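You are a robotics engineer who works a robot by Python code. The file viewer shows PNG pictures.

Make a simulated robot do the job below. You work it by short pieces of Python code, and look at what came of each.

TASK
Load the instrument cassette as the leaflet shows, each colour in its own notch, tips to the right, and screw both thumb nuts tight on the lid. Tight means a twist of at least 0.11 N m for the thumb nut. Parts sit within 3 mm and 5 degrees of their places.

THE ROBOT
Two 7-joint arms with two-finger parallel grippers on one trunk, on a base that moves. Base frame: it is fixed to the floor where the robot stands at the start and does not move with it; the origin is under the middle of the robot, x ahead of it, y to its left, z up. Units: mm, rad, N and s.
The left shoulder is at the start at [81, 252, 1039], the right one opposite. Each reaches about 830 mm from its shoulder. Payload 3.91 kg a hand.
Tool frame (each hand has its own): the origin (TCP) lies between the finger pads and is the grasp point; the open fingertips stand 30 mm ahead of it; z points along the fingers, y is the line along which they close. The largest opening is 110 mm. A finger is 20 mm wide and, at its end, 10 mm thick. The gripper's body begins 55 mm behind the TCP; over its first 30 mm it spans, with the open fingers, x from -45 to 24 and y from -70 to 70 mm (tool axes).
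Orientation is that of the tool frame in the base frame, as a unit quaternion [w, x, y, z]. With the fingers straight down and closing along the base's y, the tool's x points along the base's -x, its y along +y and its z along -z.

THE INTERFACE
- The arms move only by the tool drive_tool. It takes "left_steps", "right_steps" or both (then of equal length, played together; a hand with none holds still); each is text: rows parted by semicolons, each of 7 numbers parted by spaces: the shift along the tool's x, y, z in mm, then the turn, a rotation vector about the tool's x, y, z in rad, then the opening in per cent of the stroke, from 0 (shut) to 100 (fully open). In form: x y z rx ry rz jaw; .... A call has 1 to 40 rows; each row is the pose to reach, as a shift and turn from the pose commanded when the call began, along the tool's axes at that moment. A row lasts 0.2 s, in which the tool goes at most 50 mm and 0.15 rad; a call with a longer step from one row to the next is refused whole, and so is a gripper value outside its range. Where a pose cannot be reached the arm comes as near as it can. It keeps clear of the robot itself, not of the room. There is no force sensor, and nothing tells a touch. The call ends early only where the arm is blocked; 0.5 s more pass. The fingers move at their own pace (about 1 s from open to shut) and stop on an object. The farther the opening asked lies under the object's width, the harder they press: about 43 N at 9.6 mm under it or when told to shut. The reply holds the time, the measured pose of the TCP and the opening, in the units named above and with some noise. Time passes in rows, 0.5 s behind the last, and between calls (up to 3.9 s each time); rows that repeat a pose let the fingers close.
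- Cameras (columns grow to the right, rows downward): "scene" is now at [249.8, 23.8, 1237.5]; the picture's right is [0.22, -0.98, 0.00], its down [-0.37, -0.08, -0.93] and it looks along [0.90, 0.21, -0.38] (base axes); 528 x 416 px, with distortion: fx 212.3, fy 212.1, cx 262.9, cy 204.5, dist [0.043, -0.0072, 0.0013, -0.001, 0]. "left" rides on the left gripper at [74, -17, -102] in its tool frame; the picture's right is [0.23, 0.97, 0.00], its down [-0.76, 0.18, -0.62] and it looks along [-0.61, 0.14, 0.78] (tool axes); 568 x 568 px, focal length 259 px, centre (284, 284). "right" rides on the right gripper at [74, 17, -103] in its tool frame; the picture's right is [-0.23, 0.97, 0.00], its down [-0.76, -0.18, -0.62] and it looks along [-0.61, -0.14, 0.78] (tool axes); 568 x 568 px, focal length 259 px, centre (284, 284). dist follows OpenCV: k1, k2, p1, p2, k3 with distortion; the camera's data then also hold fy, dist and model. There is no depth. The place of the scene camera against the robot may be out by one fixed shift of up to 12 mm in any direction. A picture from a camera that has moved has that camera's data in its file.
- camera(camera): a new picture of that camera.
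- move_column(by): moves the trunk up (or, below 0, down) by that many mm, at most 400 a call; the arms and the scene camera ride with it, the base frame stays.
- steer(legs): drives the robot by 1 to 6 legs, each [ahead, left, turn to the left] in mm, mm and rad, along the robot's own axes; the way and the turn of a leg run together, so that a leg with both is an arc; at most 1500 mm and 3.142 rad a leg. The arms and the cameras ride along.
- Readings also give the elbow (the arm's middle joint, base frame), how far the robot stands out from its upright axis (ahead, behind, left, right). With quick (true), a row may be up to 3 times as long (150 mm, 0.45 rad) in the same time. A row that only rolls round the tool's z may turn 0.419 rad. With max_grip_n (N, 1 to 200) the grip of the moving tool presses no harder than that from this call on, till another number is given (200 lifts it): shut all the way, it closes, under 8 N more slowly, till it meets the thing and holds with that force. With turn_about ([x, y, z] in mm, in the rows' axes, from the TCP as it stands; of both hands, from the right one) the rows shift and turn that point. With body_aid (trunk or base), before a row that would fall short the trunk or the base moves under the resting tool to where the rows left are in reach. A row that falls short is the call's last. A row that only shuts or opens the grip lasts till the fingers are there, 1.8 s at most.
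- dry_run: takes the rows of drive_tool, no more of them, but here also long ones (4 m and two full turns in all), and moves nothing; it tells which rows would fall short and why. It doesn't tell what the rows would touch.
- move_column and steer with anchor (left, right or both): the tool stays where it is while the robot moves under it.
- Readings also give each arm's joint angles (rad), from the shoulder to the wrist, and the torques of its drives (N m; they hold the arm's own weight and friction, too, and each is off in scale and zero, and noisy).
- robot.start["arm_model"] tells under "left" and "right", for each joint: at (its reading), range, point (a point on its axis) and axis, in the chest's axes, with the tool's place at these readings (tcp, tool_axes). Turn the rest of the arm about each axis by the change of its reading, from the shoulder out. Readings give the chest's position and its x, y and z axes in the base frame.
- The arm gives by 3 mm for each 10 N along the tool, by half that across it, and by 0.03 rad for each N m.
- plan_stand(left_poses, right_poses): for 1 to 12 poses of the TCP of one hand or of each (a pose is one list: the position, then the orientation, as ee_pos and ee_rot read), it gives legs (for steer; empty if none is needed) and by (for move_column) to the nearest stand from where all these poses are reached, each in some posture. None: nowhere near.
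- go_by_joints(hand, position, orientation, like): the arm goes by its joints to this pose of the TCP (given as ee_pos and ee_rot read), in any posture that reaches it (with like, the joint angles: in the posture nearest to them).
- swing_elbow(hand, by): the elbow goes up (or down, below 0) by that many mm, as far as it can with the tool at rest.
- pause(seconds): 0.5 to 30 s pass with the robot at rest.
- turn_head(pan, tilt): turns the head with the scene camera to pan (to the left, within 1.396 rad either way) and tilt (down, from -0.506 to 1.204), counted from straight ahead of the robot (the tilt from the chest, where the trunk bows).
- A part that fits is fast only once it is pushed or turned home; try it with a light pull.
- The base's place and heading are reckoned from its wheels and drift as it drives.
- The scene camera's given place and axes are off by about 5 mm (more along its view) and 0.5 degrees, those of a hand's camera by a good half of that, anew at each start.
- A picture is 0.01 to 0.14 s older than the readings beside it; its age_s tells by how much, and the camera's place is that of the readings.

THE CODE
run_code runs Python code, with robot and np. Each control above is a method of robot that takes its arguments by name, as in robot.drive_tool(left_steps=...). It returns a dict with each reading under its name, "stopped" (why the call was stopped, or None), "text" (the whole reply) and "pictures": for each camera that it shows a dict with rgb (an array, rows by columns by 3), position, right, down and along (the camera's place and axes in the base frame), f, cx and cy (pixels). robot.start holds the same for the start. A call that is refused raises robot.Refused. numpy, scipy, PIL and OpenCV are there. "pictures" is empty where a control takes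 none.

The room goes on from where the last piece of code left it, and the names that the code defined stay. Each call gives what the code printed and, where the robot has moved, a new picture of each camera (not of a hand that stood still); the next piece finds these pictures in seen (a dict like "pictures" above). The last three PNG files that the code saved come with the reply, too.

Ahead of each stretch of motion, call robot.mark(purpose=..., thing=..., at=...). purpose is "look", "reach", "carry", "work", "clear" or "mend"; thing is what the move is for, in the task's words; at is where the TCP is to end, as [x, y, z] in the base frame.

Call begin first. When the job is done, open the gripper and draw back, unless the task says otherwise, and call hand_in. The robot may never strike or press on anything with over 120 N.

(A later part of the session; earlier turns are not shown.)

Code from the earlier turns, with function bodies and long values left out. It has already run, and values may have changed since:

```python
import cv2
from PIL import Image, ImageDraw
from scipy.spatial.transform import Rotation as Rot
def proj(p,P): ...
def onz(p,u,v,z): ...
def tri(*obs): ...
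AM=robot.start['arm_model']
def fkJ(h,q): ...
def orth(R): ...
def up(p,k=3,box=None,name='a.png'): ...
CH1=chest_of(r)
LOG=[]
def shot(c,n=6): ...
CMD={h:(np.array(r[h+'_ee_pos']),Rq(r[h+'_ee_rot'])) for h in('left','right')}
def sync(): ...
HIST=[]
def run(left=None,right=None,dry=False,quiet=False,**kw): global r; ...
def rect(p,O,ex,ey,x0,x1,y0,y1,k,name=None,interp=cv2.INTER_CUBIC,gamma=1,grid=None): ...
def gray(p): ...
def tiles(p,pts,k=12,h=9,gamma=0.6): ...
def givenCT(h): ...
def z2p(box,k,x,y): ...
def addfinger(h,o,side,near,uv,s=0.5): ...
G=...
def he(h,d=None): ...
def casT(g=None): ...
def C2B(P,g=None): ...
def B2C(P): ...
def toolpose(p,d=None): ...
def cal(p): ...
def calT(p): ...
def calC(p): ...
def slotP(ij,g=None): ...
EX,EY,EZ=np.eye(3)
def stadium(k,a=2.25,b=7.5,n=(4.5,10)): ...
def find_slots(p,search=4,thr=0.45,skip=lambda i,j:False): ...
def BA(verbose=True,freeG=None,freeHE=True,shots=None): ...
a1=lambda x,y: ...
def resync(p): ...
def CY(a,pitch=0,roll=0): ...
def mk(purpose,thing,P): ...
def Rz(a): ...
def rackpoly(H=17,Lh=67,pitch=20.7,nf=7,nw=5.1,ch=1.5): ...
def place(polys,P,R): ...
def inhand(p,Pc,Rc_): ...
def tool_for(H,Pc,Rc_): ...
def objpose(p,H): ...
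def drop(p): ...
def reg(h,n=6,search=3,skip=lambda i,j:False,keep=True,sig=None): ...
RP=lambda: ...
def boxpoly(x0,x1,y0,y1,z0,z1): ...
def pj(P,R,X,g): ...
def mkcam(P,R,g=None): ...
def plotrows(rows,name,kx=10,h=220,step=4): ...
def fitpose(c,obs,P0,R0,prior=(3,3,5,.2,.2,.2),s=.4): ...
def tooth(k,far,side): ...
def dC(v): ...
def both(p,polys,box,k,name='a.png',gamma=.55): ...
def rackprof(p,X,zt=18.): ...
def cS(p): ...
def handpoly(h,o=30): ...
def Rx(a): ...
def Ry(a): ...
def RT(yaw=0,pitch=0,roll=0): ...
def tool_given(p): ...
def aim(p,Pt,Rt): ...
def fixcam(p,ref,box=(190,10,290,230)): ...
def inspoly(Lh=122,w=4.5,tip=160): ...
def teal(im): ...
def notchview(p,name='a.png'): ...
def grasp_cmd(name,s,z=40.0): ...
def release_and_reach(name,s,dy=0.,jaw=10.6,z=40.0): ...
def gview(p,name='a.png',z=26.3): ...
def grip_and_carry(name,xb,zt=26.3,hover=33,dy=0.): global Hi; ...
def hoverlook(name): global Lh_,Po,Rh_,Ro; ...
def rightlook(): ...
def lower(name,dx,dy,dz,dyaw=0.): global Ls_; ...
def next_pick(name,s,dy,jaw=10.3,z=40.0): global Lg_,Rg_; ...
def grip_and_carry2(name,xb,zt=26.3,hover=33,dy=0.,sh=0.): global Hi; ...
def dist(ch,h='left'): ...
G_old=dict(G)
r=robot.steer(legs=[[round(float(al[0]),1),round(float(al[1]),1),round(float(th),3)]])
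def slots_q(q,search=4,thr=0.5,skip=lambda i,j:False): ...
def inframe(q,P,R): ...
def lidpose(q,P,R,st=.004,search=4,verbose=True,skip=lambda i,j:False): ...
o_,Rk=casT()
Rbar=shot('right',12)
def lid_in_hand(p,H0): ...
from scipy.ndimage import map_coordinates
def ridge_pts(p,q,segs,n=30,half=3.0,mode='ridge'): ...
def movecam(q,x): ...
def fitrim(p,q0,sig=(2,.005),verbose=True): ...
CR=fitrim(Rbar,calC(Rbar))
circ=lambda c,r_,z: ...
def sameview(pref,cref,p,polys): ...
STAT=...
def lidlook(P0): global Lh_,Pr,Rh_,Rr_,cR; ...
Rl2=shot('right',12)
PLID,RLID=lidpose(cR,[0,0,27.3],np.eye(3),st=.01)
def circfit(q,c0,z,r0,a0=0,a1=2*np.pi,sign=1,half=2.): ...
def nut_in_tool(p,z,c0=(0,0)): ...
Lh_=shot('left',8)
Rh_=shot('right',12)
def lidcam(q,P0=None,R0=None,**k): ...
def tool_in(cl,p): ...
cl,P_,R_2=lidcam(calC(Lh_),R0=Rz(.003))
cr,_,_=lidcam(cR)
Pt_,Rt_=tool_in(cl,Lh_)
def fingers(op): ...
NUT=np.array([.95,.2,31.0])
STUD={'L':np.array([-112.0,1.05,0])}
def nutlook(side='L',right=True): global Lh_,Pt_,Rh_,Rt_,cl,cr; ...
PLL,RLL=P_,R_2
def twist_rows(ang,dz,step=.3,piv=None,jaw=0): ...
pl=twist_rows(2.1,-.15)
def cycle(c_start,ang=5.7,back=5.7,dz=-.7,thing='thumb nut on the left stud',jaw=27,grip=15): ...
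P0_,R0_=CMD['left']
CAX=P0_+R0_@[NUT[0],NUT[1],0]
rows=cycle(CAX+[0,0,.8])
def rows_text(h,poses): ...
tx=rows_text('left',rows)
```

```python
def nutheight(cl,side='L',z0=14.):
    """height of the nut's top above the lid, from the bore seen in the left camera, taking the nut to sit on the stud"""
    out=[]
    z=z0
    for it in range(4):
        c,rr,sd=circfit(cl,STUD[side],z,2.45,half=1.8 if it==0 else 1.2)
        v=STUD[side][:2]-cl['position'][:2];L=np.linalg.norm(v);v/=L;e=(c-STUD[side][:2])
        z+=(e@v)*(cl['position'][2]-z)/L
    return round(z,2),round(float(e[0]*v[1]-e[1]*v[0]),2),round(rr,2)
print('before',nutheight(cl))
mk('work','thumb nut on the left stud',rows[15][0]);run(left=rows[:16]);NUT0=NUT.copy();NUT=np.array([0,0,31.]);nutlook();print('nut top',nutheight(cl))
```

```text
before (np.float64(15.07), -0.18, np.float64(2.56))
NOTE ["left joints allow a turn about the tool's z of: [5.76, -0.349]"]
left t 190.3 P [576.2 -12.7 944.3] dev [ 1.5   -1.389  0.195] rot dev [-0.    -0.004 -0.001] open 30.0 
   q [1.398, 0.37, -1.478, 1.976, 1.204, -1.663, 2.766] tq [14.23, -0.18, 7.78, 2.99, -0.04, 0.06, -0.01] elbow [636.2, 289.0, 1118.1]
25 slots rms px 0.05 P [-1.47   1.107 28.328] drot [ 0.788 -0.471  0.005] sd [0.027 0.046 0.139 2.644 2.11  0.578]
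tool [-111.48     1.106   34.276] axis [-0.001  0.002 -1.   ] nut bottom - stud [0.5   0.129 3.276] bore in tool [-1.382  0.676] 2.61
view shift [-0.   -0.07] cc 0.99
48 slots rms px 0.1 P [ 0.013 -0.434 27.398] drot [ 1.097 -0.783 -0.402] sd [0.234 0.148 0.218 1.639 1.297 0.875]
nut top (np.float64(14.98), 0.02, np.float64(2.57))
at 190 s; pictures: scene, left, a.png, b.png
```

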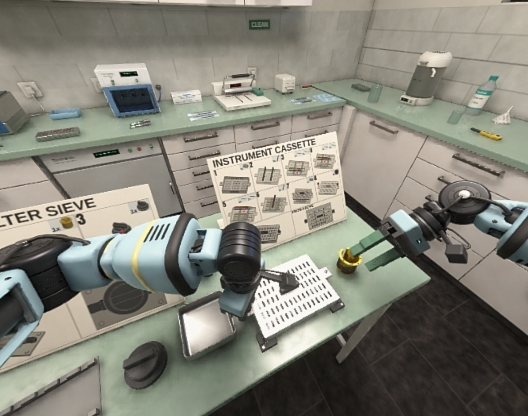

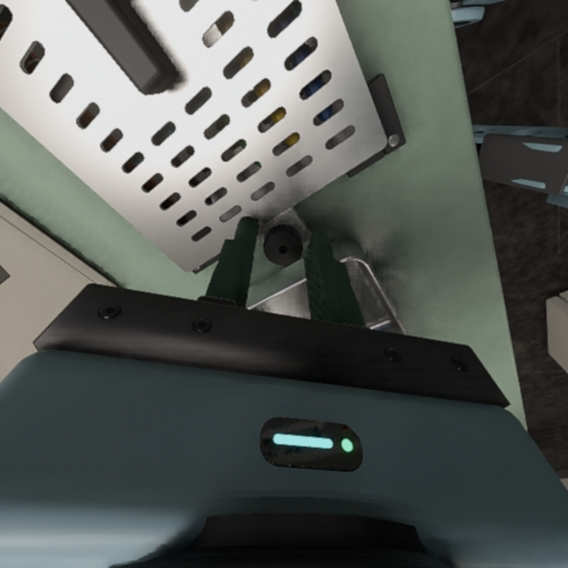

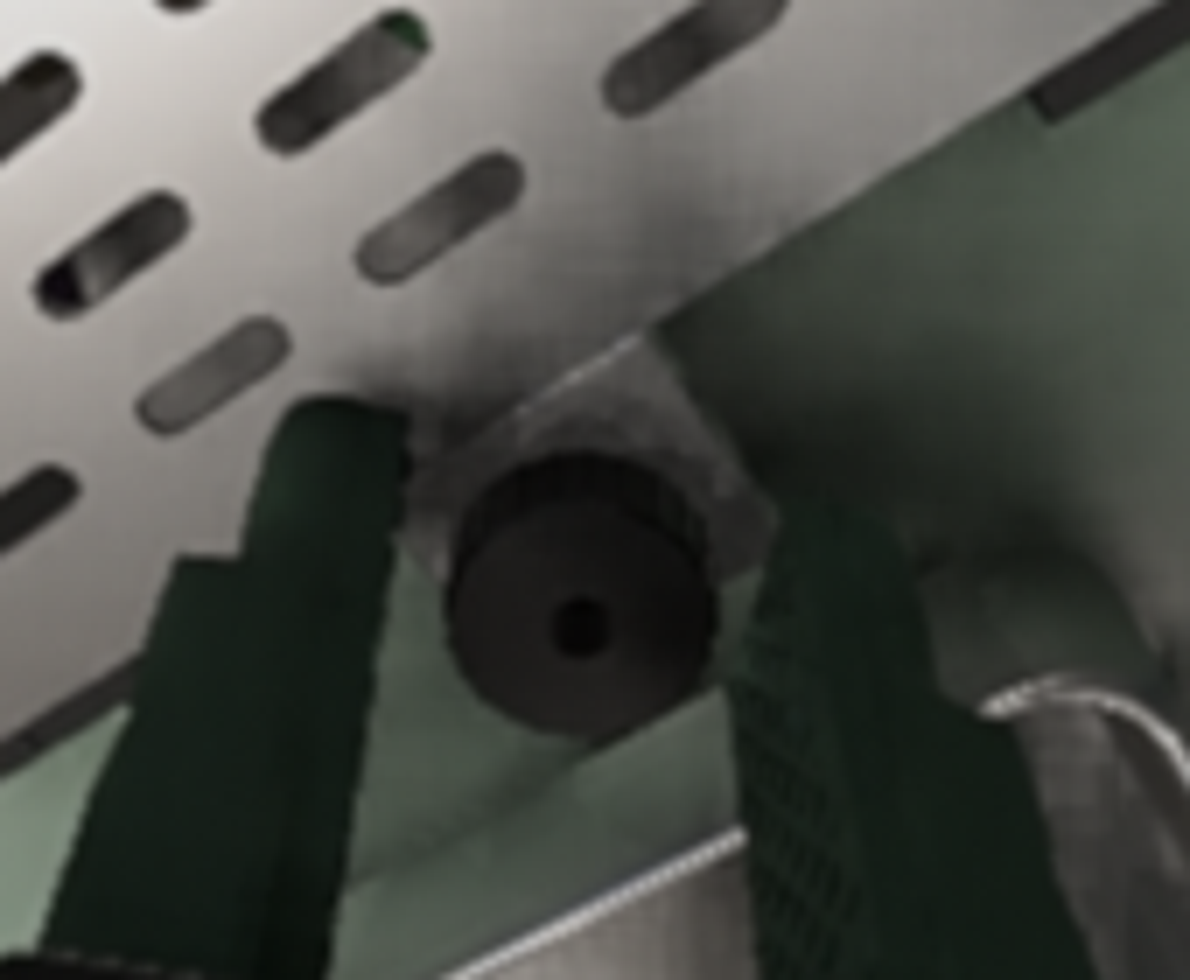

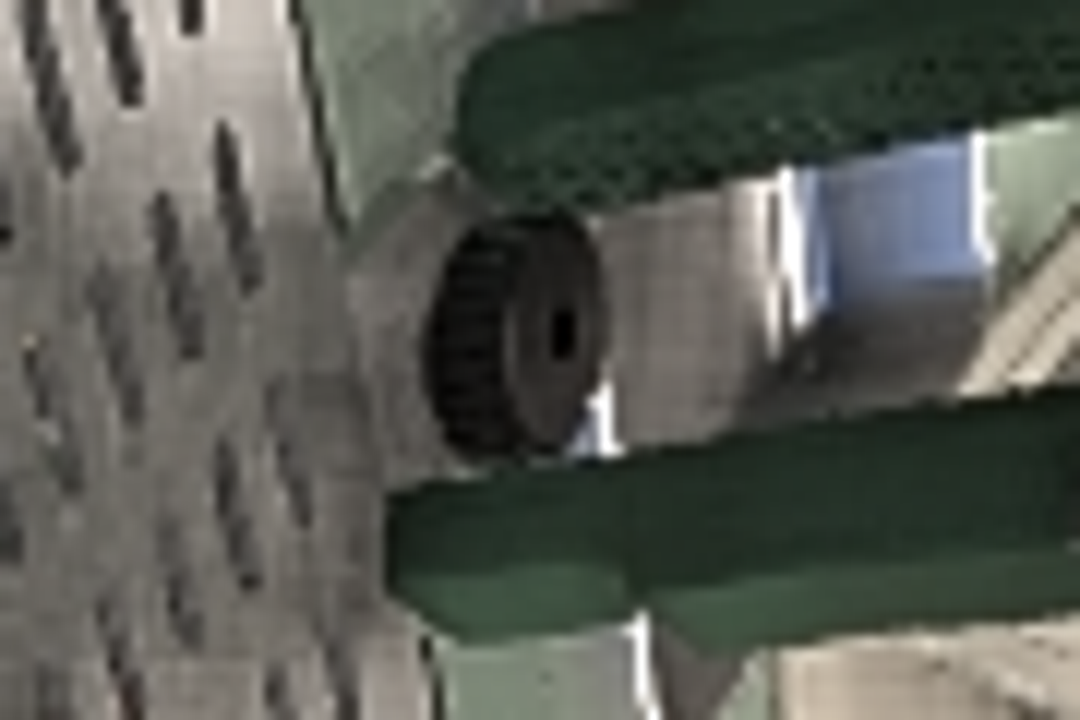

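```python
def nutlook(side='L',right=True,z0=14):
    global Lh_,Rh_,cl,cr,Pt_,Rt_
    Lh_=shot('left',6);cl,_,_=lidcam(calC(Lh_),P0=PLL,R0=RLL,verbose=False);Pt_,Rt_=tool_in(cl,Lh_)
    print('tips',(Pt_+Rt_@[0,0,30.1]-STUD[side]).round(2),'nut top',nutheight(cl,side,z0))
    a=np.array(up(Lh_,6,(220,180,350,290),'a.png'))
    if right:
        Rh_=shot('right',8);cr=inframe(sameview(Rbar,CR,Rh_,STAT),PLID,RLID);b=np.array(up(cr,11,(335,85,405,145),'a.png'));a=np.hstack([a,b])
    Image.fromarray((255*(a/255)**.6).astype(np.uint8)).save('a.png')
mk('work','thumb nut on the left stud',rows[-1][0]);run(left=rows[16:],max_grip_n=15);nutlook()
```

```text
NOTE ["left joints allow a turn about the tool's z of: [0.175, -6.109]"]
left t 195.3 P [575.2 -11.6 942.8] dev [ 0.5   -0.289 -0.605] rot dev [-0.003  0.    -0.003] open 21.2 
   q [1.777, 0.333, -1.881, 1.976, 1.428, -1.285, -2.847] tq [15.05, 1.45, 7.34, 1.7, -0.09, -0.46, -0.04] elbow [659.4, 271.2, 1225.3]
tips [ 0.09 -0.14  3.36] nut top (np.float64(14.32), -0.15, np.float64(2.58))
view shift [-0.17 -0.08] cc 0.98
at 195 s; pictures: scene, left, a.png
```

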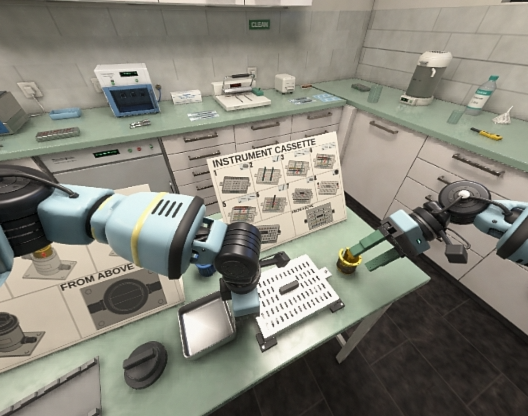

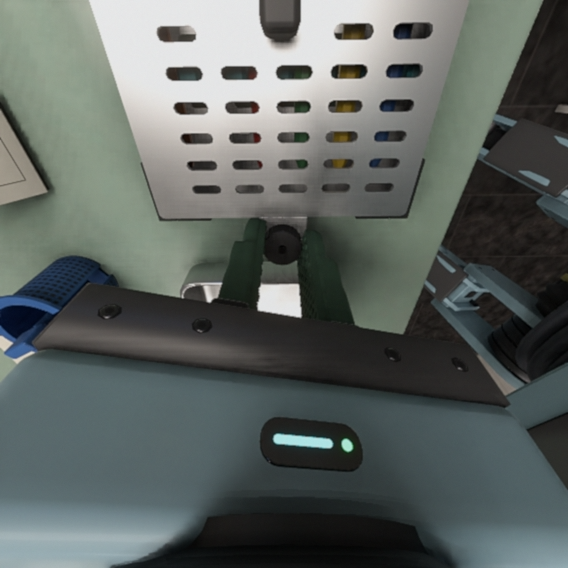

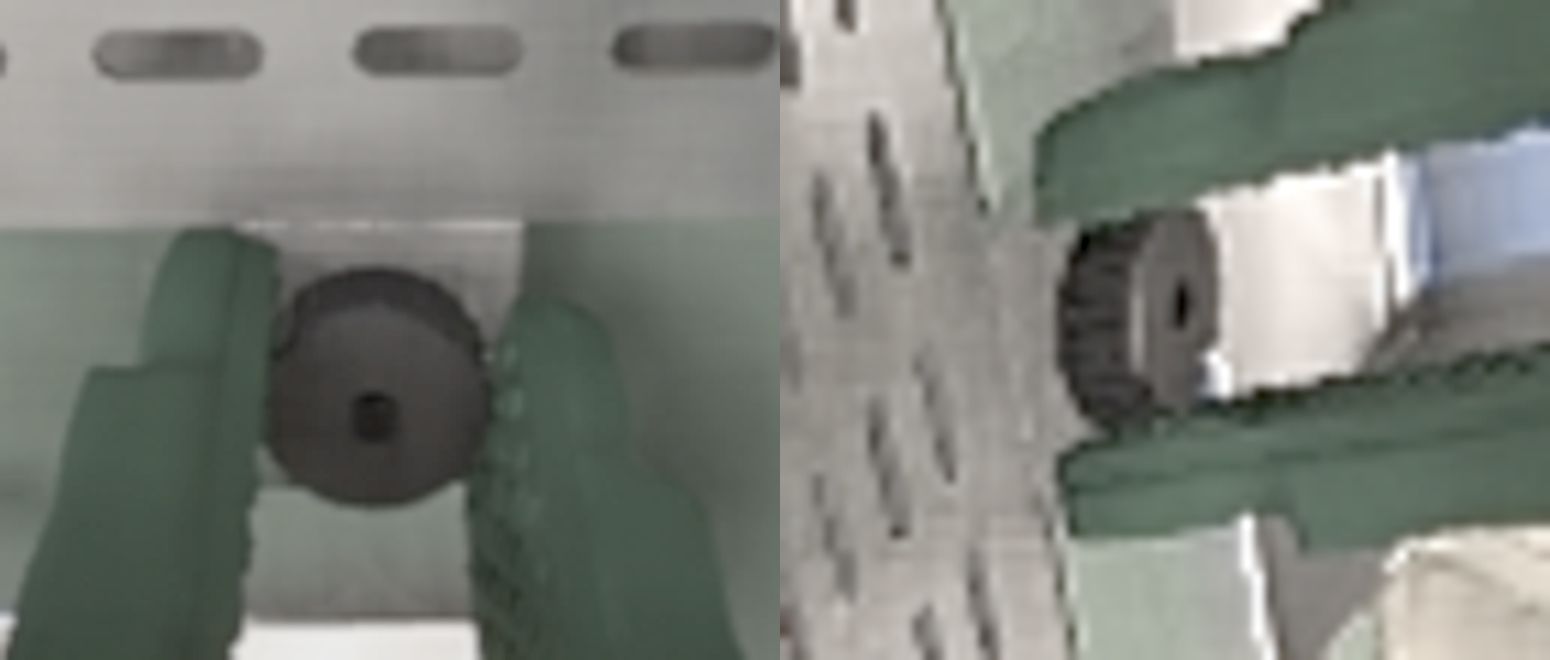

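```python
hprev=14.32
for k in range(3):
    rows=cycle(CAX+[0,0,.7]);mk('work','thumb nut on the left stud',rows[-1][0]);run(left=rows,max_grip_n=15);nutlook(z0=hprev-.7)
    h=nutheight(cl,'L',hprev-.7)[0];tq=r['left_joint torques'][6];print('== drop',round(hprev-h,2),'tq',tq);d=hprev-h;hprev=h
    if r['stopped'] or abs(tq)>.1 or d<.45:break
```

```text
NOTE ["left joints allow a turn about the tool's z of: [0.175, -6.109]"]
left t 204.0 P [575.2 -11.3 942.5] dev [ 0.5    0.011 -0.805] rot dev [-0.003  0.006 -0.003] open 20.1 
   q [1.78, 0.335, -1.881, 1.979, 1.428, -1.283, -2.843] tq [15.63, 1.7, 8.87, 1.24, -0.24, -0.45, 0.04] elbow [657.9, 274.6, 1223.6]
tips [ 0.38 -0.22  2.93] nut top (np.float64(13.8), -0.1, np.float64(2.64))
view shift [0.06 0.04] cc 0.98
== drop 0.52 tq 0.04
NOTE ["left joints allow a turn about the tool's z of: [0.175, -6.109]"]
left t 212.7 P [575.  -11.7 943.3] dev [ 0.3   -0.389 -0.005] rot dev [ 0.001 -0.001 -0.003] open 19.8 
   q [1.794, 0.325, -1.895, 1.977, 1.435, -1.278, -2.834] tq [15.31, 0.68, 8.23, 1.12, -0.14, -0.07, 0.0] elbow [656.3, 269.6, 1228.3]
tips [-0.31 -0.04  3.85] nut top (np.float64(12.85), -0.1, np.float64(2.73))
view shift [ 0.23 -0.07] cc 0.98
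== drop 0.95 tq 0.0
NOTE ["left joints allow a turn about the tool's z of: [0.175, -5.934]"]
left t 221.4 P [575.  -12.1 943.2] dev [ 0.3   -0.789 -0.105] rot dev [ 0.001  0.001 -0.   ] open 19.8 
   q [1.792, 0.325, -1.895, 1.974, 1.438, -1.274, -2.838] tq [15.14, 0.01, 8.32, 1.14, -0.05, -0.09, -0.09] elbow [656.3, 269.6, 1228.3]
tips [ 0.48 -0.28  3.77] nut top (np.float64(13.65), -0.38, np.float64(2.23))
view shift [ 0.02 -0.06] cc 0.99
== drop -0.8 tq -0.09
at 228 s; pictures: scene, a.png
```

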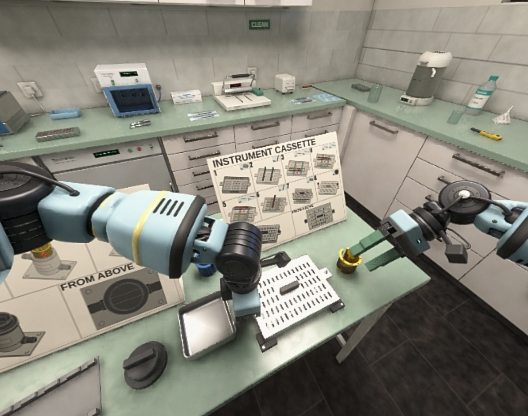

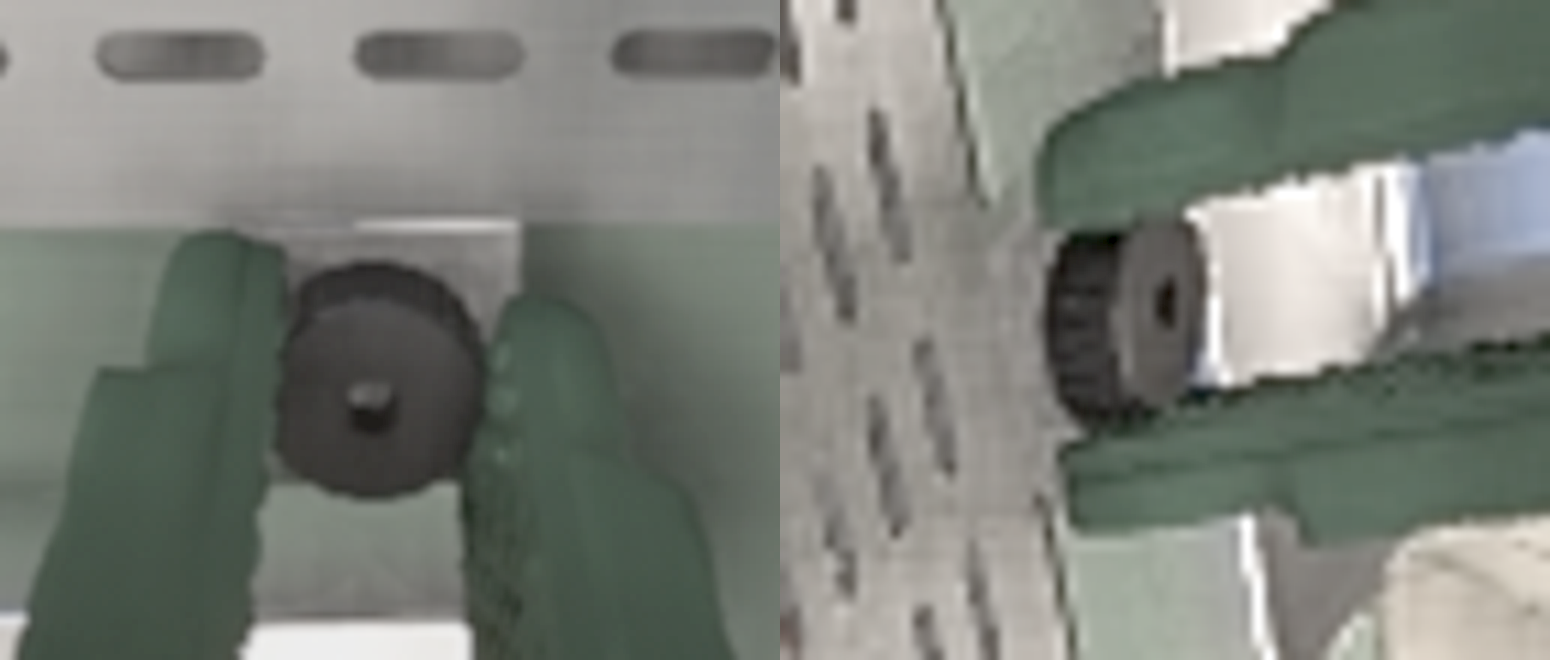

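```python
def edgeheight(cl,side='L',z0=13.,R0=10.75,near=False):
    g=gray(cl).astype(np.float32);v=STUD[side][:2]-cl['position'][:2];a0=np.arctan2(v[1],v[0])+(np.pi if near else 0)
    zs=np.arange(z0-4,z0+4,.05);sc=[]
    an=a0+np.linspace(-.6,.6,25);u=np.c_[np.cos(an),np.sin(an)]
    for z in zs:
        f=lambda rr:(lambda uv:map_coordinates(g,[uv[:,1],uv[:,0]],order=3))(proj(cl,np.c_[STUD[side][:2]+u*rr,np.full(len(u),z)]))
        sc.append(np.mean(f(R0+.3)-f(R0-.3)))
    return round(float(zs[np.argmax(sc)]),2)
for p in LOG:
    if p.get('cam')=='left' and p['r']['time']>180:
        c_,_,_=lidcam(calC(p),P0=PLL,R0=RLL,verbose=False);print(p['r']['time'],'top',edgeheight(c_),'bottom',edgeheight(c_,z0=3.5,R0=10.9,near=True),p['r']['left_opening'],p['r']['left_joint torques'][6])
print([h[1]['left_joint torques'][6] for h in HIST[-45:]])
```

```text
180.2 top 16.65 bottom 7.45 21.1 0.02
180.8 top 15.3 bottom 6.6 21.1 0.04
182.4 top 15.4 bottom 6.85 21.0 -0.04
184.5 top 15.15 bottom 6.7 21.0 -0.03
186.4 top 14.5 bottom 6.05 21.0 0.01
190.3 top 15.0 bottom 5.85 30.0 -0.01
195.3 top 13.7 bottom 5.35 21.2 -0.04
204.0 top 13.1 bottom 4.7 20.1 0.04
212.7 top 12.4 bottom 4.0 19.8 0.0
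221.4 top 12.05 bottom 3.7 19.8 -0.09
[-0.03, 0.0, 0.01, 0.06, 0.02, -0.01, 0.02, 0.02, -0.03, 0.01, -0.01, -0.03, -0.03, 0.02, 0.06, 0.01, 0.03, 0.06, 0.01, 0.02, 0.01, 0.04, -0.02, -0.03, 0.0, 0.01, 0.0, 0.07, 0.04, 0.05, 0.04, 0.04, -0.01, 0.0, -0.03, 0.02, 0.04, -0.04, -0.03, 0.01, -0.01, -0.04, 0.04, 0.0, -0.09]
at 228 s; pictures: none, as the robot has not moved
```

```python
NUT=np.array([0,0,31.])
pl=twist_rows(.015,0);mk('work','thumb nut on the left stud',pl[-1][0])
P0_,R0_=CMD['left'];q0=r['left_joint angles'][6]
run(left=[(P0_,R0_,0)]+pl,max_grip_n=28)
```

```text
NOTE ["left joints allow a turn about the tool's z of: [0.175, -6.109]"]
left t 228.6 P [575.  -12.1 943.3] dev [ 0.3   -0.789 -0.005] rot dev [0.006 0.003 0.01 ] open 19.6 
   q [1.792, 0.323, -1.895, 1.969, 1.443, -1.278, -2.845] tq [14.18, -0.11, 7.26, 1.03, -0.1, -0.17, -0.19] elbow [657.6, 271.1, 1228.0]
at 229 s; pictures: scene
```

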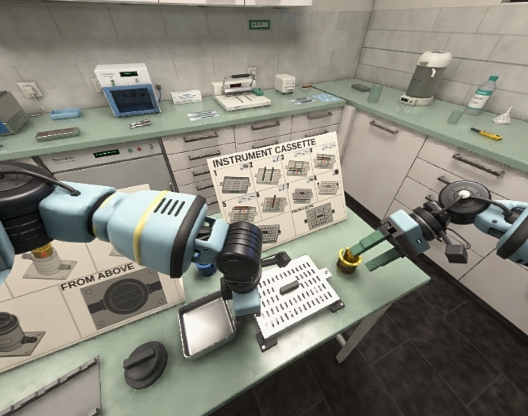

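```python
pl=twist_rows(.03,0);mk('work','thumb nut on the left stud',pl[-1][0]);run(left=pl)
```

```text
NOTE ["left joints allow a turn about the tool's z of: [0.0, -6.109]"]
left t 229.4 P [574.9 -11.9 943.3] dev [ 0.2   -0.589 -0.005] rot dev [-0.001 -0.001  0.009] open 19.6 
   q [1.794, 0.326, -1.897, 1.976, 1.435, -1.272, -2.869] tq [14.16, 0.47, 7.21, 1.47, -0.09, -0.06, -0.25] elbow [661.4, 268.5, 1229.4]
at 229 s; pictures: scene
```

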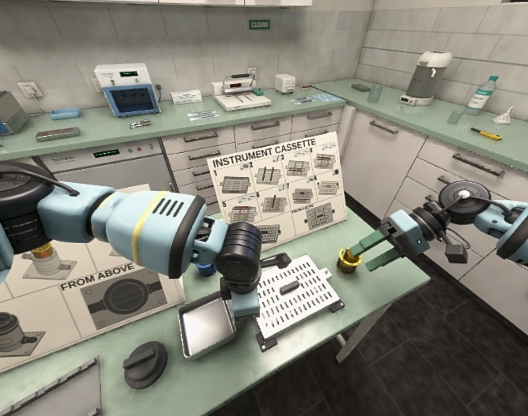

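```python
Sa=LOG[91];Sb_=LOG[44];print(Sa['r']['time'],Sb_['r']['time'],[ (i,p['r']['time']) for i,p in enumerate(LOG) if p.get('cam')=='scene'])
Gn=dict(G);G.update(G_old);cSb=cS(Sb_);G.update(Gn);cSa=cS(Sa)
up(Sb_,7,(150,140,290,310),'a.png');up(Sa,7,(125,145,265,320),'b.png');up(Rl2,6,(330,100,568,330),'c.png')
```

```text
151.4 63.5 [(2, 11.1), (4, 13.2), (7, 17.2), (10, 19.1), (15, 28.4), (40, 60.0), (44, 63.5), (75, 124.1), (91, 151.4)]
at 229 s; pictures: a.png, b.png, c.png
```

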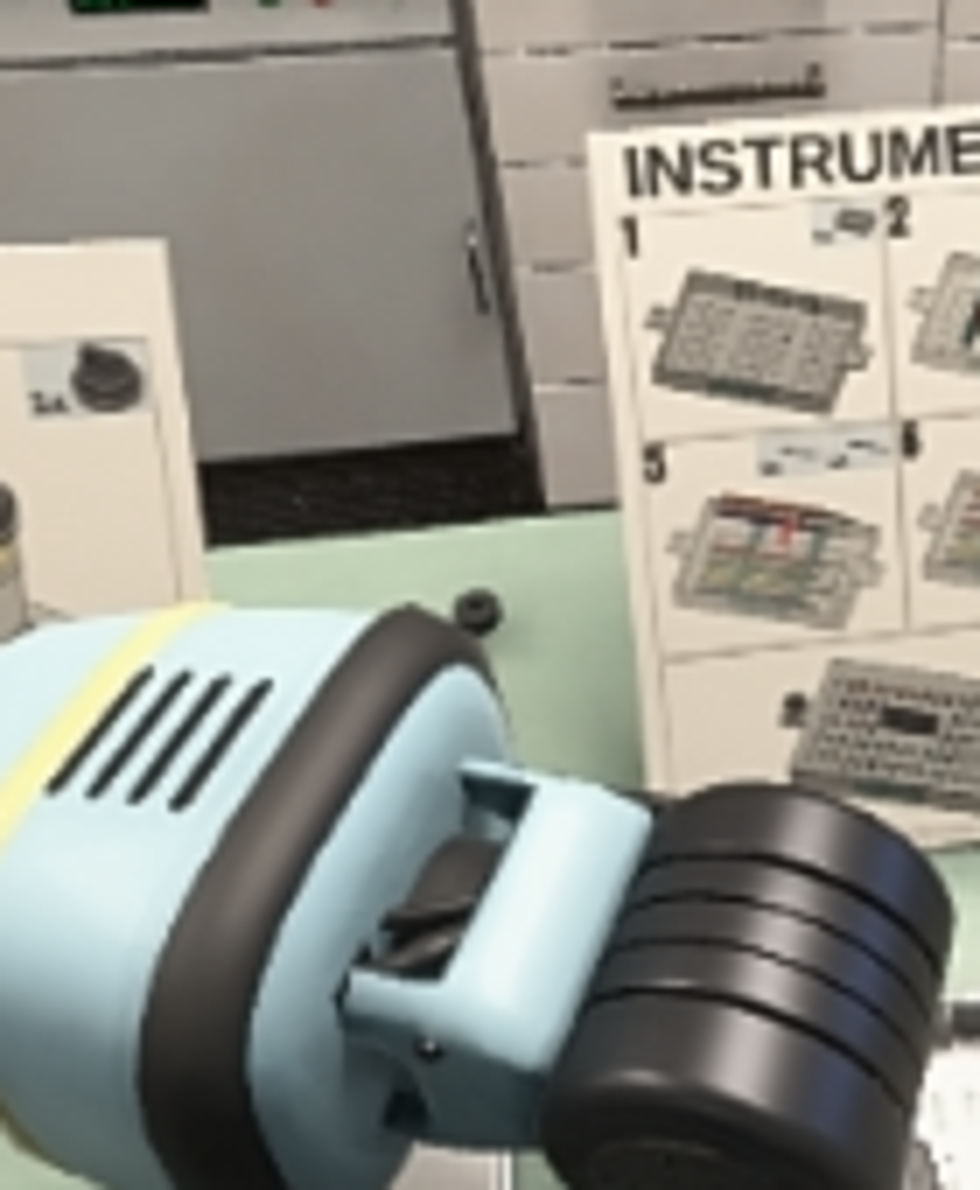

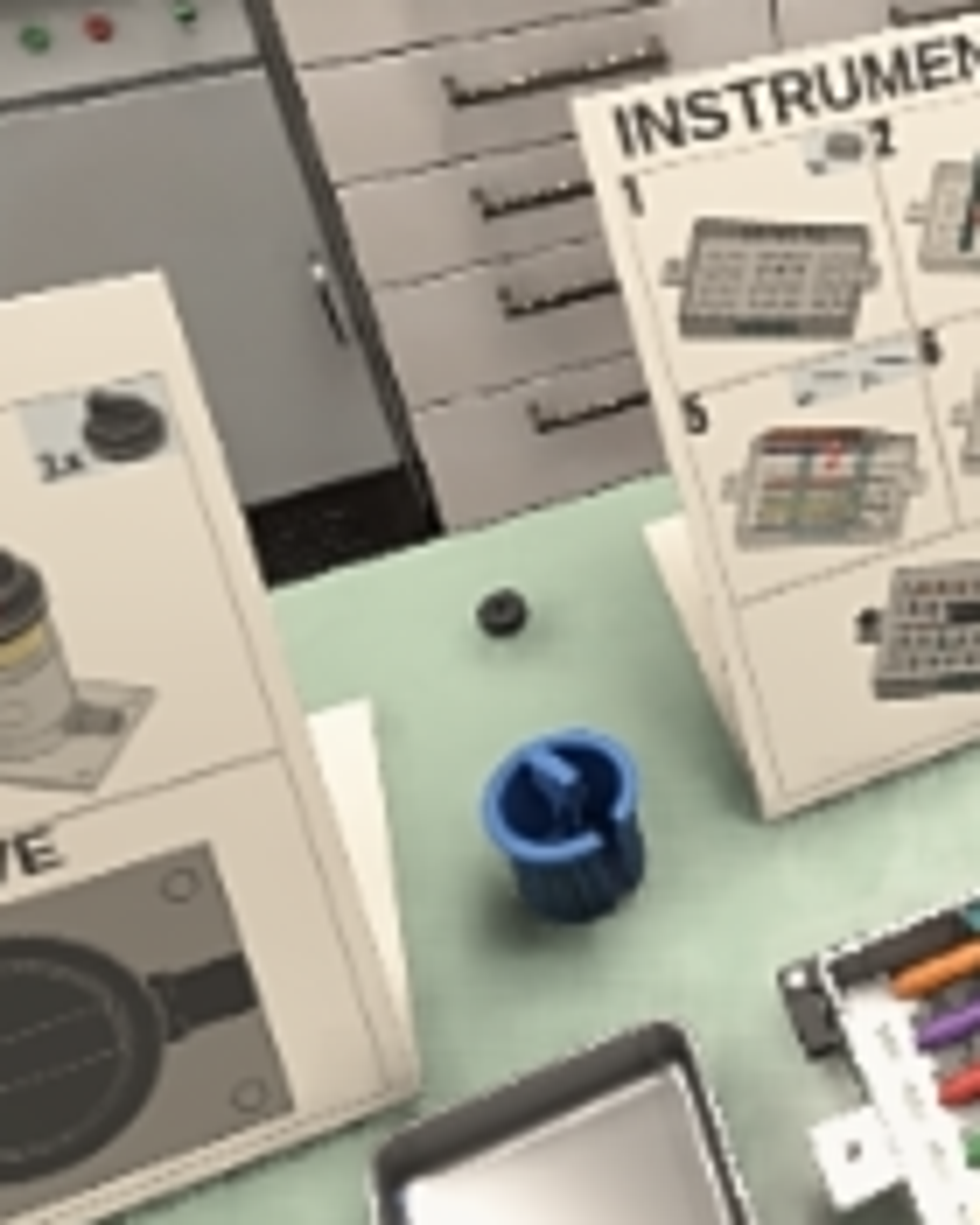

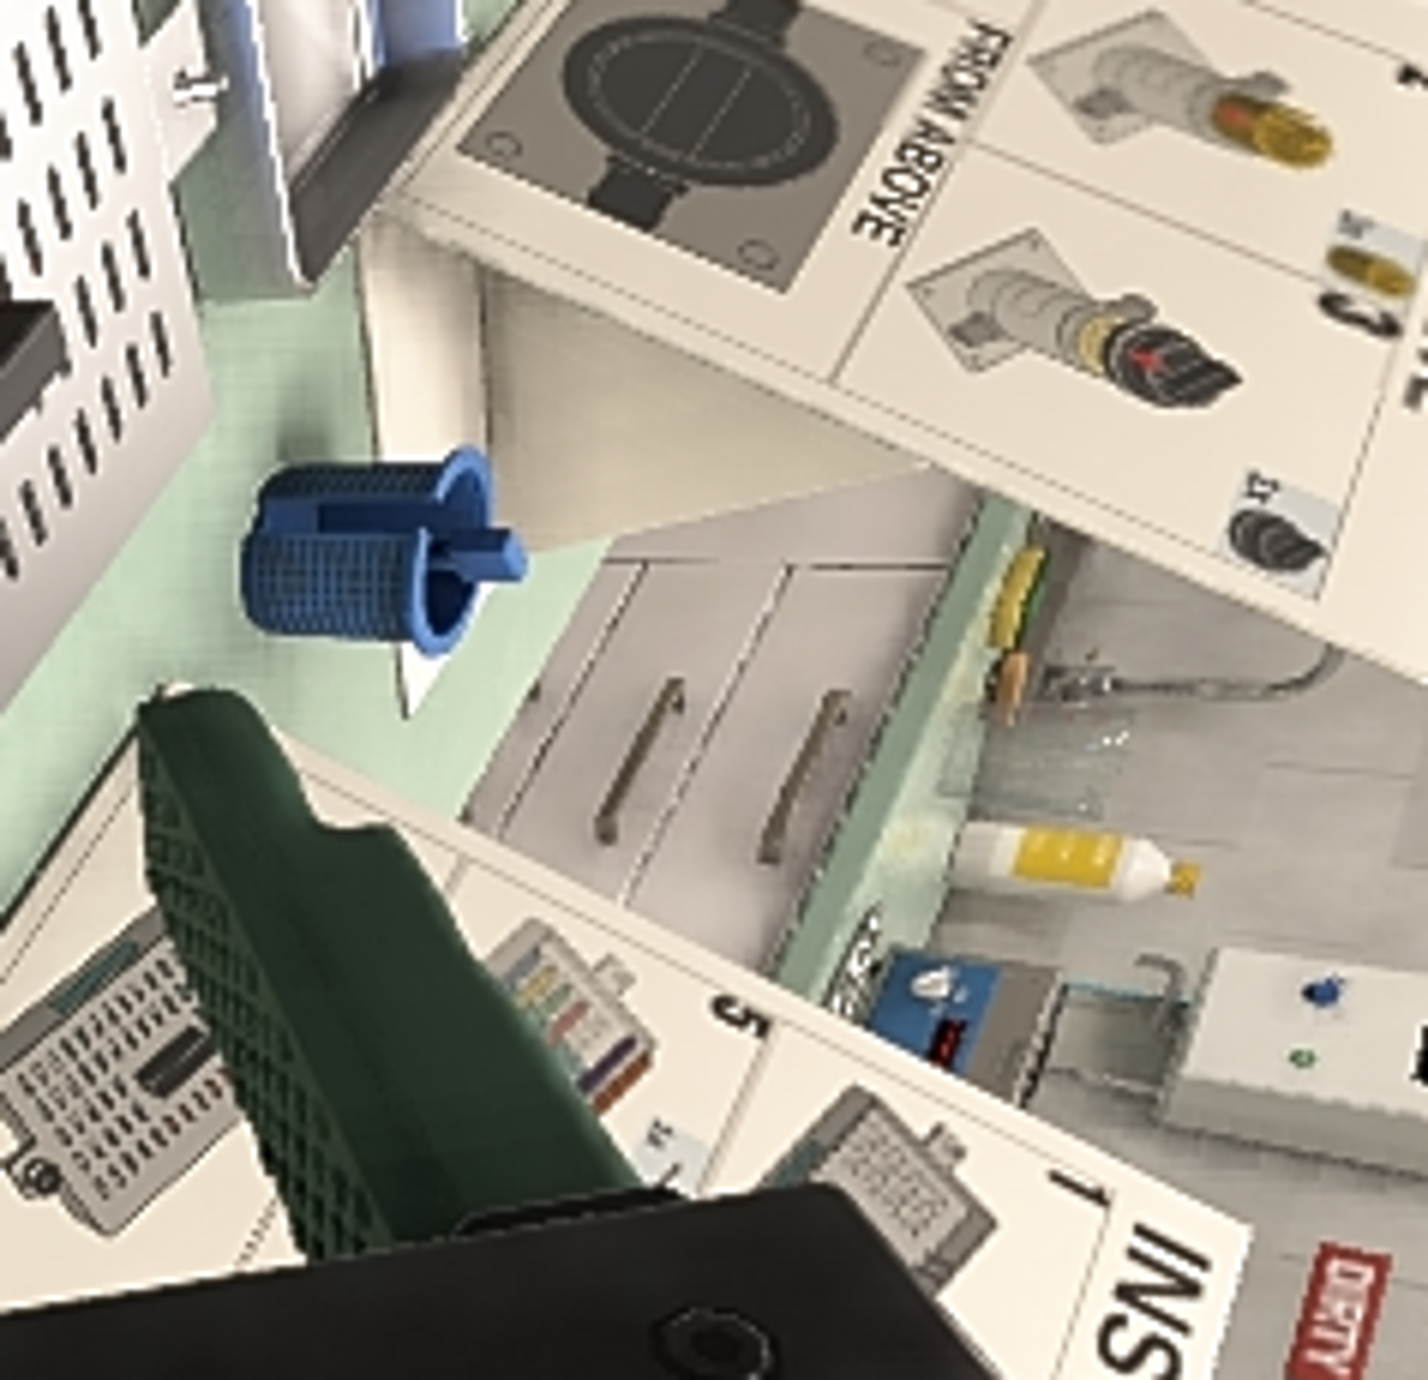

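```python
o=-.43
print('suction TR',tri((cSa,147.9+o,183.6+o),(cSb,173.3+o,174.3+o)))
print('cass TL',tri((cSa,206.7+o,159+o),(cSb,234+o,159+o)),tri((cSa,206.7+o,159+o),(cSb,234+o,159+o),(CR,538.7+o,304.7+o)))
print('suction BR',onz(cSa,185+o,301.7+o,0),onz(CR,392+o,134.7+o,0));print('cass BL',onz(cSa,234.7+o,262.1+o,0),onz(CR,357.5+o,214+o,0))
print('nut',onz(cSa,196.9+o,231.6+o,9.5),onz(cSb,218.3+o,226.3+o,9.5),'stud',onz(cSa,247.1+o,309.6+o,31))
print('base plates',onz(cSa,125+368/7+o,145+700/7+o,0),onz(cSa,125+644/7+o,145+525/7+o,0),onz(CR,330+408/6+o,100+717/6+o,0))
print('sieve rim/top',tri((cSa,125+560/7+o,145+797/7+o),(CR,330+448/6+o,100+550/6+o)),tri((cSa,125+555/7+o,145+757/7+o),(CR,330+518/6+o,100+553/6+o)))
print(cSa['position'],cSb['position'])
ps=[p for p in LOG if p.get('cam')=='left' and p['r']['time'] in(182.4,184.5,186.4,176.7)]
Image.fromarray(np.hstack([rect(calC(p),np.array([0,0,-1.]),EX,EY,-270,-60,80,340,2.2,grid=20) for p in ps])).save('a.png')
```

```text
suction TR (array([-231.757,  251.905,  259.876]), [0.4, 0.4])
cass TL (array([-89.227, 304.281, 260.179]), [0.7, 0.7]) (array([-90.676, 297.818, 262.184]), [2.0, 1.7, 3.3])
suction BR [-240.12   100.671    0.   ] [-246.517  100.489   -0.   ]
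cass BL [-90.892 154.442   0.   ] [-89.99  147.307   0.   ]
nut [-164.419  311.017    9.5  ] [-163.955  309.958    9.5  ] stud [-111.782    2.752   31.   ]
base plates [-230.157  290.666    0.   ] [-89.139 344.212   0.   ] [-227.648  282.38     0.   ]
sieve rim/top (array([-167.033,  162.382,   49.354]), [2.6, 2.6]) (array([-165.188,  163.007,   70.047]), [4.2, 4.2])
[-169.115 -203.832  535.745] [ -86.594 -196.146  534.945]
at 229 s; pictures: a.png
```

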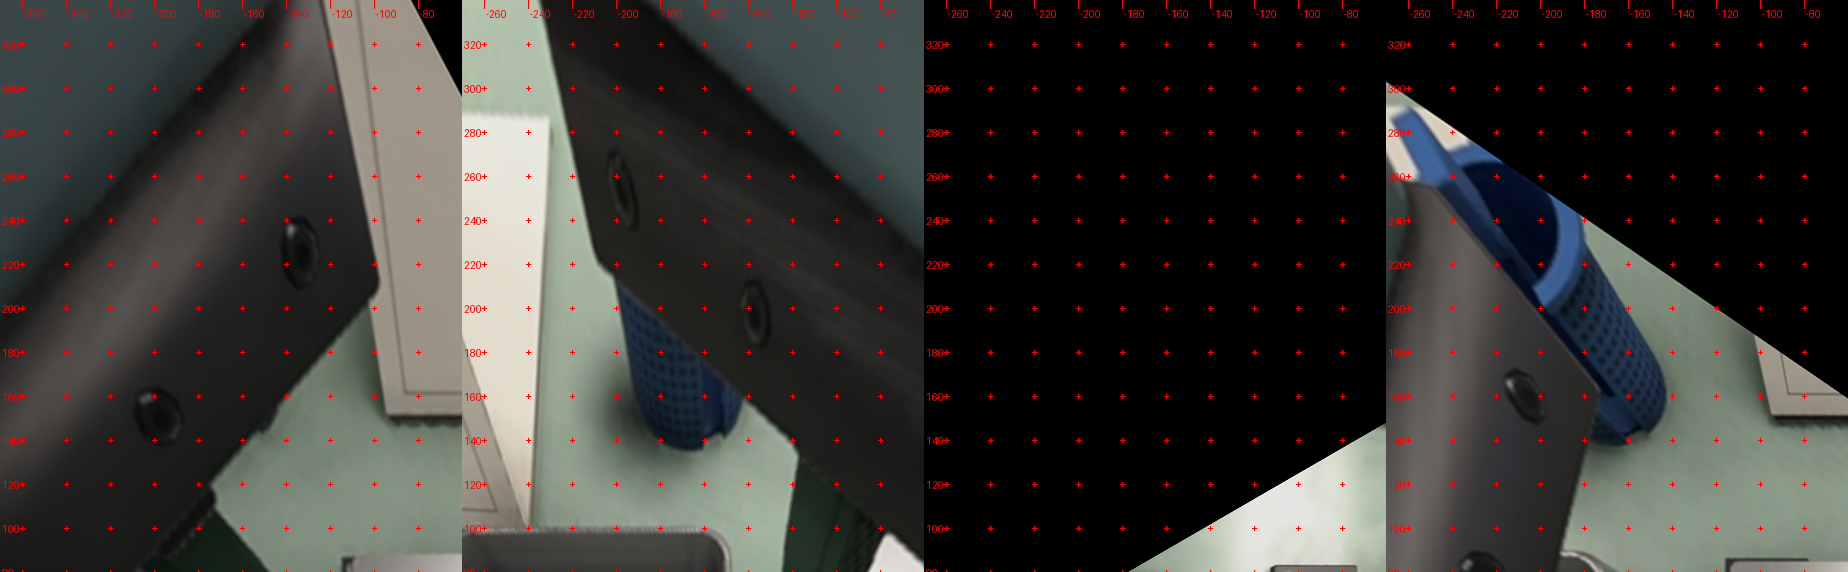

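```python
def board(a,b,w):
    a=np.array(a,float);b=np.array(b,float);return np.array([a+(b-a)*s+np.array(w)*t+[0,th,0] for s in np.linspace(0,1,40) for t in(0,.01,.03,.06,.1,.15,.2,.3,.4,.5,.7,1) for th in(0,4)])
BS=board((-240,98,0),(-232,248,261),(-420,18,0));BC=board((-93,150,0),(-90,300,262),(424,-4,0))
SV=np.array([(-166+rr*np.cos(a),163+rr*np.sin(a),z) for a in np.linspace(0,6.28,16) for rr,z in((30,52),(18,71),(26,25))])
def cyl(Q,A,d,l0,l1,r0,r1=None):
    v=Q-A;t=v@d;rad=np.linalg.norm(v-np.outer(t,d),axis=1);rr=r0 if r1 is None else r0+(r1-r0)*np.clip((t-l0)/(l1-l0),0,1)
    return np.hypot(np.maximum(rad-rr,0),np.maximum(np.maximum(l0-t,t-l1),0))+np.minimum(np.maximum(rad-rr,np.maximum(l0-t,t-l1)),0)
def boxd(Q,P,R,lo,hi):
    v=(Q-P)@R;d=np.maximum(np.array(lo)-v,v-np.array(hi));return np.linalg.norm(np.maximum(d,0),axis=1)+np.minimum(d.max(1),0)
def clear(h,q,ch,Q):
    P,R,J,pts=fkJ(h,q);o_,Rk=casT();M=Rk.T@ch[1];t=B2C(ch[0]);P=M@P+t;R=M@R;pts=pts@M.T+t;a6=M@J[3:,5]/200
    Wc=pts[5];d=pts[4]-Wc;d/=np.linalg.norm(d);s=-1 if h=='left' else 1
    parts={'wrist':cyl(Q,Wc,a6,-38,38,37),'fork':cyl(Q,Wc,d,0,75,40),'cone':np.minimum(cyl(Q,Wc,d,72,130,62),cyl(Q,Wc,d,130,300,62,45)),'elbow':np.linalg.norm(Q-pts[3],axis=1)-75,
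      'neck':cyl(Q,P,-R[:,2],100,190,42),'body':np.minimum(boxd(Q,P,R,(-24,-59,-100),(24,59,-55)),boxd(Q,P,R,(-45,-25,-100),(24,25,-55))),'cam':boxd(Q,P,R,(30,s*17-18,-140),(102,s*17+18,-90)),'fing':boxd(Q,P,R,(-10,-34,-55),(10,34,30))}
    k=min(parts,key=lambda k:parts[k].min());return round(float(parts[k].min())),k
def ikj1(h,P,R,ch,j1,q0):
    q=np.array(q0,float);q[0]=j1;Pc=ch[1].T@(P-ch[0]);Rc_=orth(ch[1].T@R)
    for k in range(80):
        p,r_,J,_=fkJ(h,q);e=np.r_[Pc-p,200*cv2.Rodrigues(Rc_@r_.T)[0].ravel()];n=np.linalg.norm(e)
        if n<.05:break
        if n>60:e*=60/n
        Ja=J[:,1:];q[1:]+=Ja.T@np.linalg.solve(Ja@Ja.T+50*np.eye(6),e);q[3]=max(q[3],.1)
    lo,hi=np.array(AM[h]['range']).T;return q,n<1 and (q>lo).all() and (q<hi).all()
def chestC(X,Y,hd):
    b=C2B([X,Y,0]);Rz_=Rz(G['cyaw']+hd);return (np.array([b[0],b[1],0])+Rz_@np.array([2,0,1241.5]),Rz_@CH1[1])
def RP(yaw,lean):  # fingers lean forward (+Y) by lean
    return Rot.from_rotvec(Rk@[lean,0,0]).as_matrix()@RT(yaw)
print('now',B2C(np.array([*r['robot x, y, heading'][:2],0])),r['robot x, y, heading'][2]-G['cyaw'])
N1=np.array([-165,305,0.])
for h,X,Y,hd in [('left',-231,-329,-.45),('left',48,-464,-.45),('left',100,-440,-.45),('left',-20,-520,-.8),('right',-495,-349,.3),('right',-450,-335,.1),('right',-480,-335,.1),('right',-400,-340,0)]:
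    ch_=chestC(X,Y,hd);print(h,X,Y,hd)
    for lean,yaw in((0,0),(.26,0),(.52,-np.pi),(.75,-np.pi)) if h=='left' else((0,0),(.2,0)):
        R=RP(yaw,lean);P=C2B(N1+[0,0,4])-R[:,2]*28;row=[]
        for j1 in(1.35,1.55,1.8,2.1):
            q0=[j1,.5,-1.6,1.2,1.4,-1.4,.8+yaw] if h=='left' else [j1,.5,-1.6,1.2,-1.4,1.4,-.8]
            q,ok=ikj1(h,P,R,ch_,j1,q0);row.append((clear(h,q,ch_,BS),clear(h,q,ch_,BC)[0]) if ok else None)
        print('   lean',lean,row,'J4',round(q[3],2))
```

```text
now [-225.96  -326.642 -881.455] -0.4483395218827724
left -231 -329 -0.45
   lean 0 [((-35, 'cone'), 25), ((-33, 'cone'), 25), ((-29, 'cone'), 25), None] J4 1.05
   lean 0.26 [((-29, 'cone'), 26), ((-23, 'cone'), 26), ((-27, 'cone'), 26), None] J4 1.28
   lean 0.52 [((-24, 'cone'), 16), ((-22, 'cone'), 16), ((-17, 'cone'), 16), None] J4 1.48
   lean 0.75 [((-17, 'cone'), 14), ((-13, 'cone'), 14), ((-7, 'cone'), 14), None] J4 1.58
left 48 -464 -0.45
   lean 0 [None, None, None, None] J4 0.7
   lean 0.26 [((1, 'cone'), 24), ((8, 'cone'), 24), ((13, 'fork'), 24), None] J4 0.98
   lean 0.52 [((17, 'wrist'), 16), ((17, 'wrist'), 16), ((18, 'wrist'), 16), None] J4 1.24
   lean 0.75 [((27, 'wrist'), 14), ((29, 'neck'), 14), ((29, 'neck'), 14), None] J4 1.4
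left 100 -440 -0.45
   lean 0 [((-8, 'cone'), 36), ((-11, 'cone'), 36), ((-2, 'cone'), 36), None] J4 0.83
   lean 0.26 [((4, 'cone'), 24), ((9, 'fork'), 24), ((12, 'fork'), 24), None] J4 1.08
   lean 0.52 [((17, 'wrist'), 16), ((17, 'wrist'), 16), ((17, 'wrist'), 16), None] J4 1.36
   lean 0.75 [((27, 'wrist'), 14), ((29, 'neck'), 14), ((29, 'neck'), 14), None] J4 1.51
left -20 -520 -0.8
   lean 0 [((-1, 'cone'), 36), ((-2, 'cone'), 36), None, None] J4 0.7
   lean 0.26 [((4, 'cone'), 24), ((7, 'fork'), 24), ((9, 'fork'), 24), None] J4 1.0
   lean 0.52 [((18, 'wrist'), 16), ((18, 'wrist'), 16), ((18, 'wrist'), 16), ((19, 'wrist'), 16)] J4 1.3
   lean 0.75 [((29, 'neck'), 14), ((29, 'neck'), 14), ((29, 'neck'), 14), None] J4 1.46
right -495 -349 0.3
   lean 0 [((35, 'cam'), 7), ((35, 'cam'), 14), ((35, 'cam'), 22), None] J4 1.06
   lean 0.2 [((25, 'wrist'), 25), ((25, 'wrist'), 25), ((25, 'wrist'), 25), None] J4 1.32
right -450 -335 0.1
   lean 0 [((33, 'cone'), 5), ((35, 'cam'), 11), ((35, 'cam'), 24), None] J4 1.0
   lean 0.2 [((26, 'wrist'), 26), ((25, 'wrist'), 25), ((25, 'wrist'), 25), None] J4 1.16
right -480 -335 0.1
   lean 0 [((27, 'cone'), 10), ((34, 'cone'), 16), ((29, 'cone'), 26), None] J4 0.92
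   lean 0.2 [((26, 'wrist'), 27), ((26, 'wrist'), 26), ((26, 'wrist'), 26), None] J4 1.14
right -400 -340 0
   lean 0 [None, ((27, 'cone'), 19), None, None] J4 0.84
   lean 0.2 [((26, 'wrist'), 27), ((25, 'wrist'), 25), ((25, 'wrist'), 25), None] J4 1.03
at 229 s; pictures: none, as the robot has not moved
```

```python
WAY=[(-164,130,122),(-164,170,120),(-164,200,118),(-164,230,110),(-164,260,95),(-165,285,78),(-165,305,55),(-165,305,32)]
for X,Y,hd in [(-400,-330,0),(-420,-330,0),(-440,-325,0),(-420,-335,.1),(-450,-335,.1),(-420,-322,-.08),(-450,-322,-.05),(-470,-330,.05)]:
    ch_=chestC(X,Y,hd);row=[]
    for j1 in(1.4,1.6):
        q=[j1,.5,-1.6,1.2,-1.4,1.4,-.8];cs=[]
        for w_ in WAY:
            q,ok=ikj1('right',C2B(w_),RT(0),ch_,j1,q);cs.append((clear('right',q,ch_,BS)[0],clear('right',q,ch_,BC)[0]) if ok else (-99,-99))
        row.append((cs[-1],min(c[0] for c in cs),min(c[1] for c in cs),q.round(2)[[1,3,6]]))
    q2,ok=ikj1('right',C2B([112,0,62]),RT(0),ch_,1.5,[1.5,.5,-1.6,1.2,-1.4,1.4,-.8])
    print(X,Y,hd,row,ok,q2.round(2))
print([(h[1]['time'],h[1]['right_joint angles']) for h in HIST[:16]])
```

```text
-400 -330 0 [((29, 9), 10, 9, array([ 0.21,  0.62, -2.86])), ((35, 14), 10, 14, array([ 0.27,  0.62, -2.79]))] True [ 1.5   1.58 -1.6   1.92 -1.68  1.27 -2.79]
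-420 -330 0 [((27, 11), 10, 11, array([ 0.24,  0.62, -2.89])), ((34, 16), 10, 14, array([ 0.3 ,  0.62, -2.82]))] True [ 1.5   1.6  -1.6   1.87 -1.66  1.26 -2.86]
-440 -325 0 [((27, 11), 10, 11, array([ 0.31,  0.68, -2.88])), ((34, 17), 10, 14, array([ 0.36,  0.68, -2.82]))] True [ 1.5   1.62 -1.6   1.83 -1.64  1.25 -2.92]
-420 -335 0.1 [((35, 1), 10, 1, array([ 0.48,  0.85, -2.75])), ((35, 10), 10, 10, array([ 0.51,  0.85, -2.7 ]))] True [ 1.5   1.75 -1.64  1.92 -1.65  1.21 -2.86]
-450 -335 0.1 [((35, 6), 10, 6, array([ 0.52,  0.83, -2.8 ])), ((35, 13), 10, 13, array([ 0.56,  0.83, -2.76]))] True [ 1.5   1.76 -1.64  1.83 -1.61  1.2  -2.97]
-420 -322 -0.08 [((-99, -99), -99, -99, array([-0.07,  0.39, -3.14])), ((23, 26), 10, 14, array([ 0.11,  0.38, -2.94]))] True [ 1.5   1.49 -1.57  1.83 -1.67  1.3  -2.86]
-450 -322 -0.05 [((17, 20), 10, 14, array([ 0.18,  0.53, -3.  ])), ((26, 23), 10, 14, array([ 0.26,  0.53, -2.91]))] True [ 1.5   1.55 -1.58  1.77 -1.64  1.27 -2.96]
-470 -330 0.05 [((27, 12), 10, 12, array([ 0.45,  0.74, -2.88])), ((33, 18), 10, 14, array([ 0.49,  0.74, -2.83]))] False [ 1.5   1.69 -1.62  1.75 -1.6   1.22 -3.03]
[(13.2, [2.04, 0.644, -1.58, 1.787, -1.861, 1.351, -2.321]), (17.2, [1.646, 0.262, -1.613, 1.58, -1.723, 1.489, -0.45]), (19.1, [1.593, 0.246, -1.649, 1.541, -1.798, 1.426, -0.445]), (21.5, [1.559, 0.08, -1.66, 1.372, -1.785, 1.424, -0.447]), (23.0, [1.559, 0.08, -1.66, 1.374, -1.785, 1.426, -0.447]), (26.4, [1.653, 0.525, -1.742, 2.065, -1.808, 1.422, -1.717]), (28.4, [1.627, 0.511, -1.778, 2.033, -1.852, 1.386, -1.719]), (30.5, [1.609, 0.513, -1.787, 2.028, -1.861, 1.375, -1.723]), (31.4, [1.604, 0.511, -1.789, 2.023, -1.866, 1.37, -1.726]), (32.5, [1.609, 0.513, -1.787, 2.03, -1.866, 1.377, -1.719]), (33.5, [1.602, 0.508, -1.787, 2.016, -1.868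, 1.374, -1.728]), (34.3, [1.606, 0.51, -1.787, 2.021, -1.868, 1.375, -1.724]), (36.9, [1.45, 1.11, -1.389, 1.738, -0.902, 1.196, -2.904]), (38.4, [1.452, 1.108, -1.389, 1.74, -0.904, 1.196, -2.902]), (39.6, [1.452, 1.108, -1.389, 1.74, -0.904, 1.196, -2.902]), (44.7, [1.454, 1.11, -1.389, 1.742, -0.904, 1.196, -2.901])]
at 229 s; pictures: none, as the robot has not moved
```

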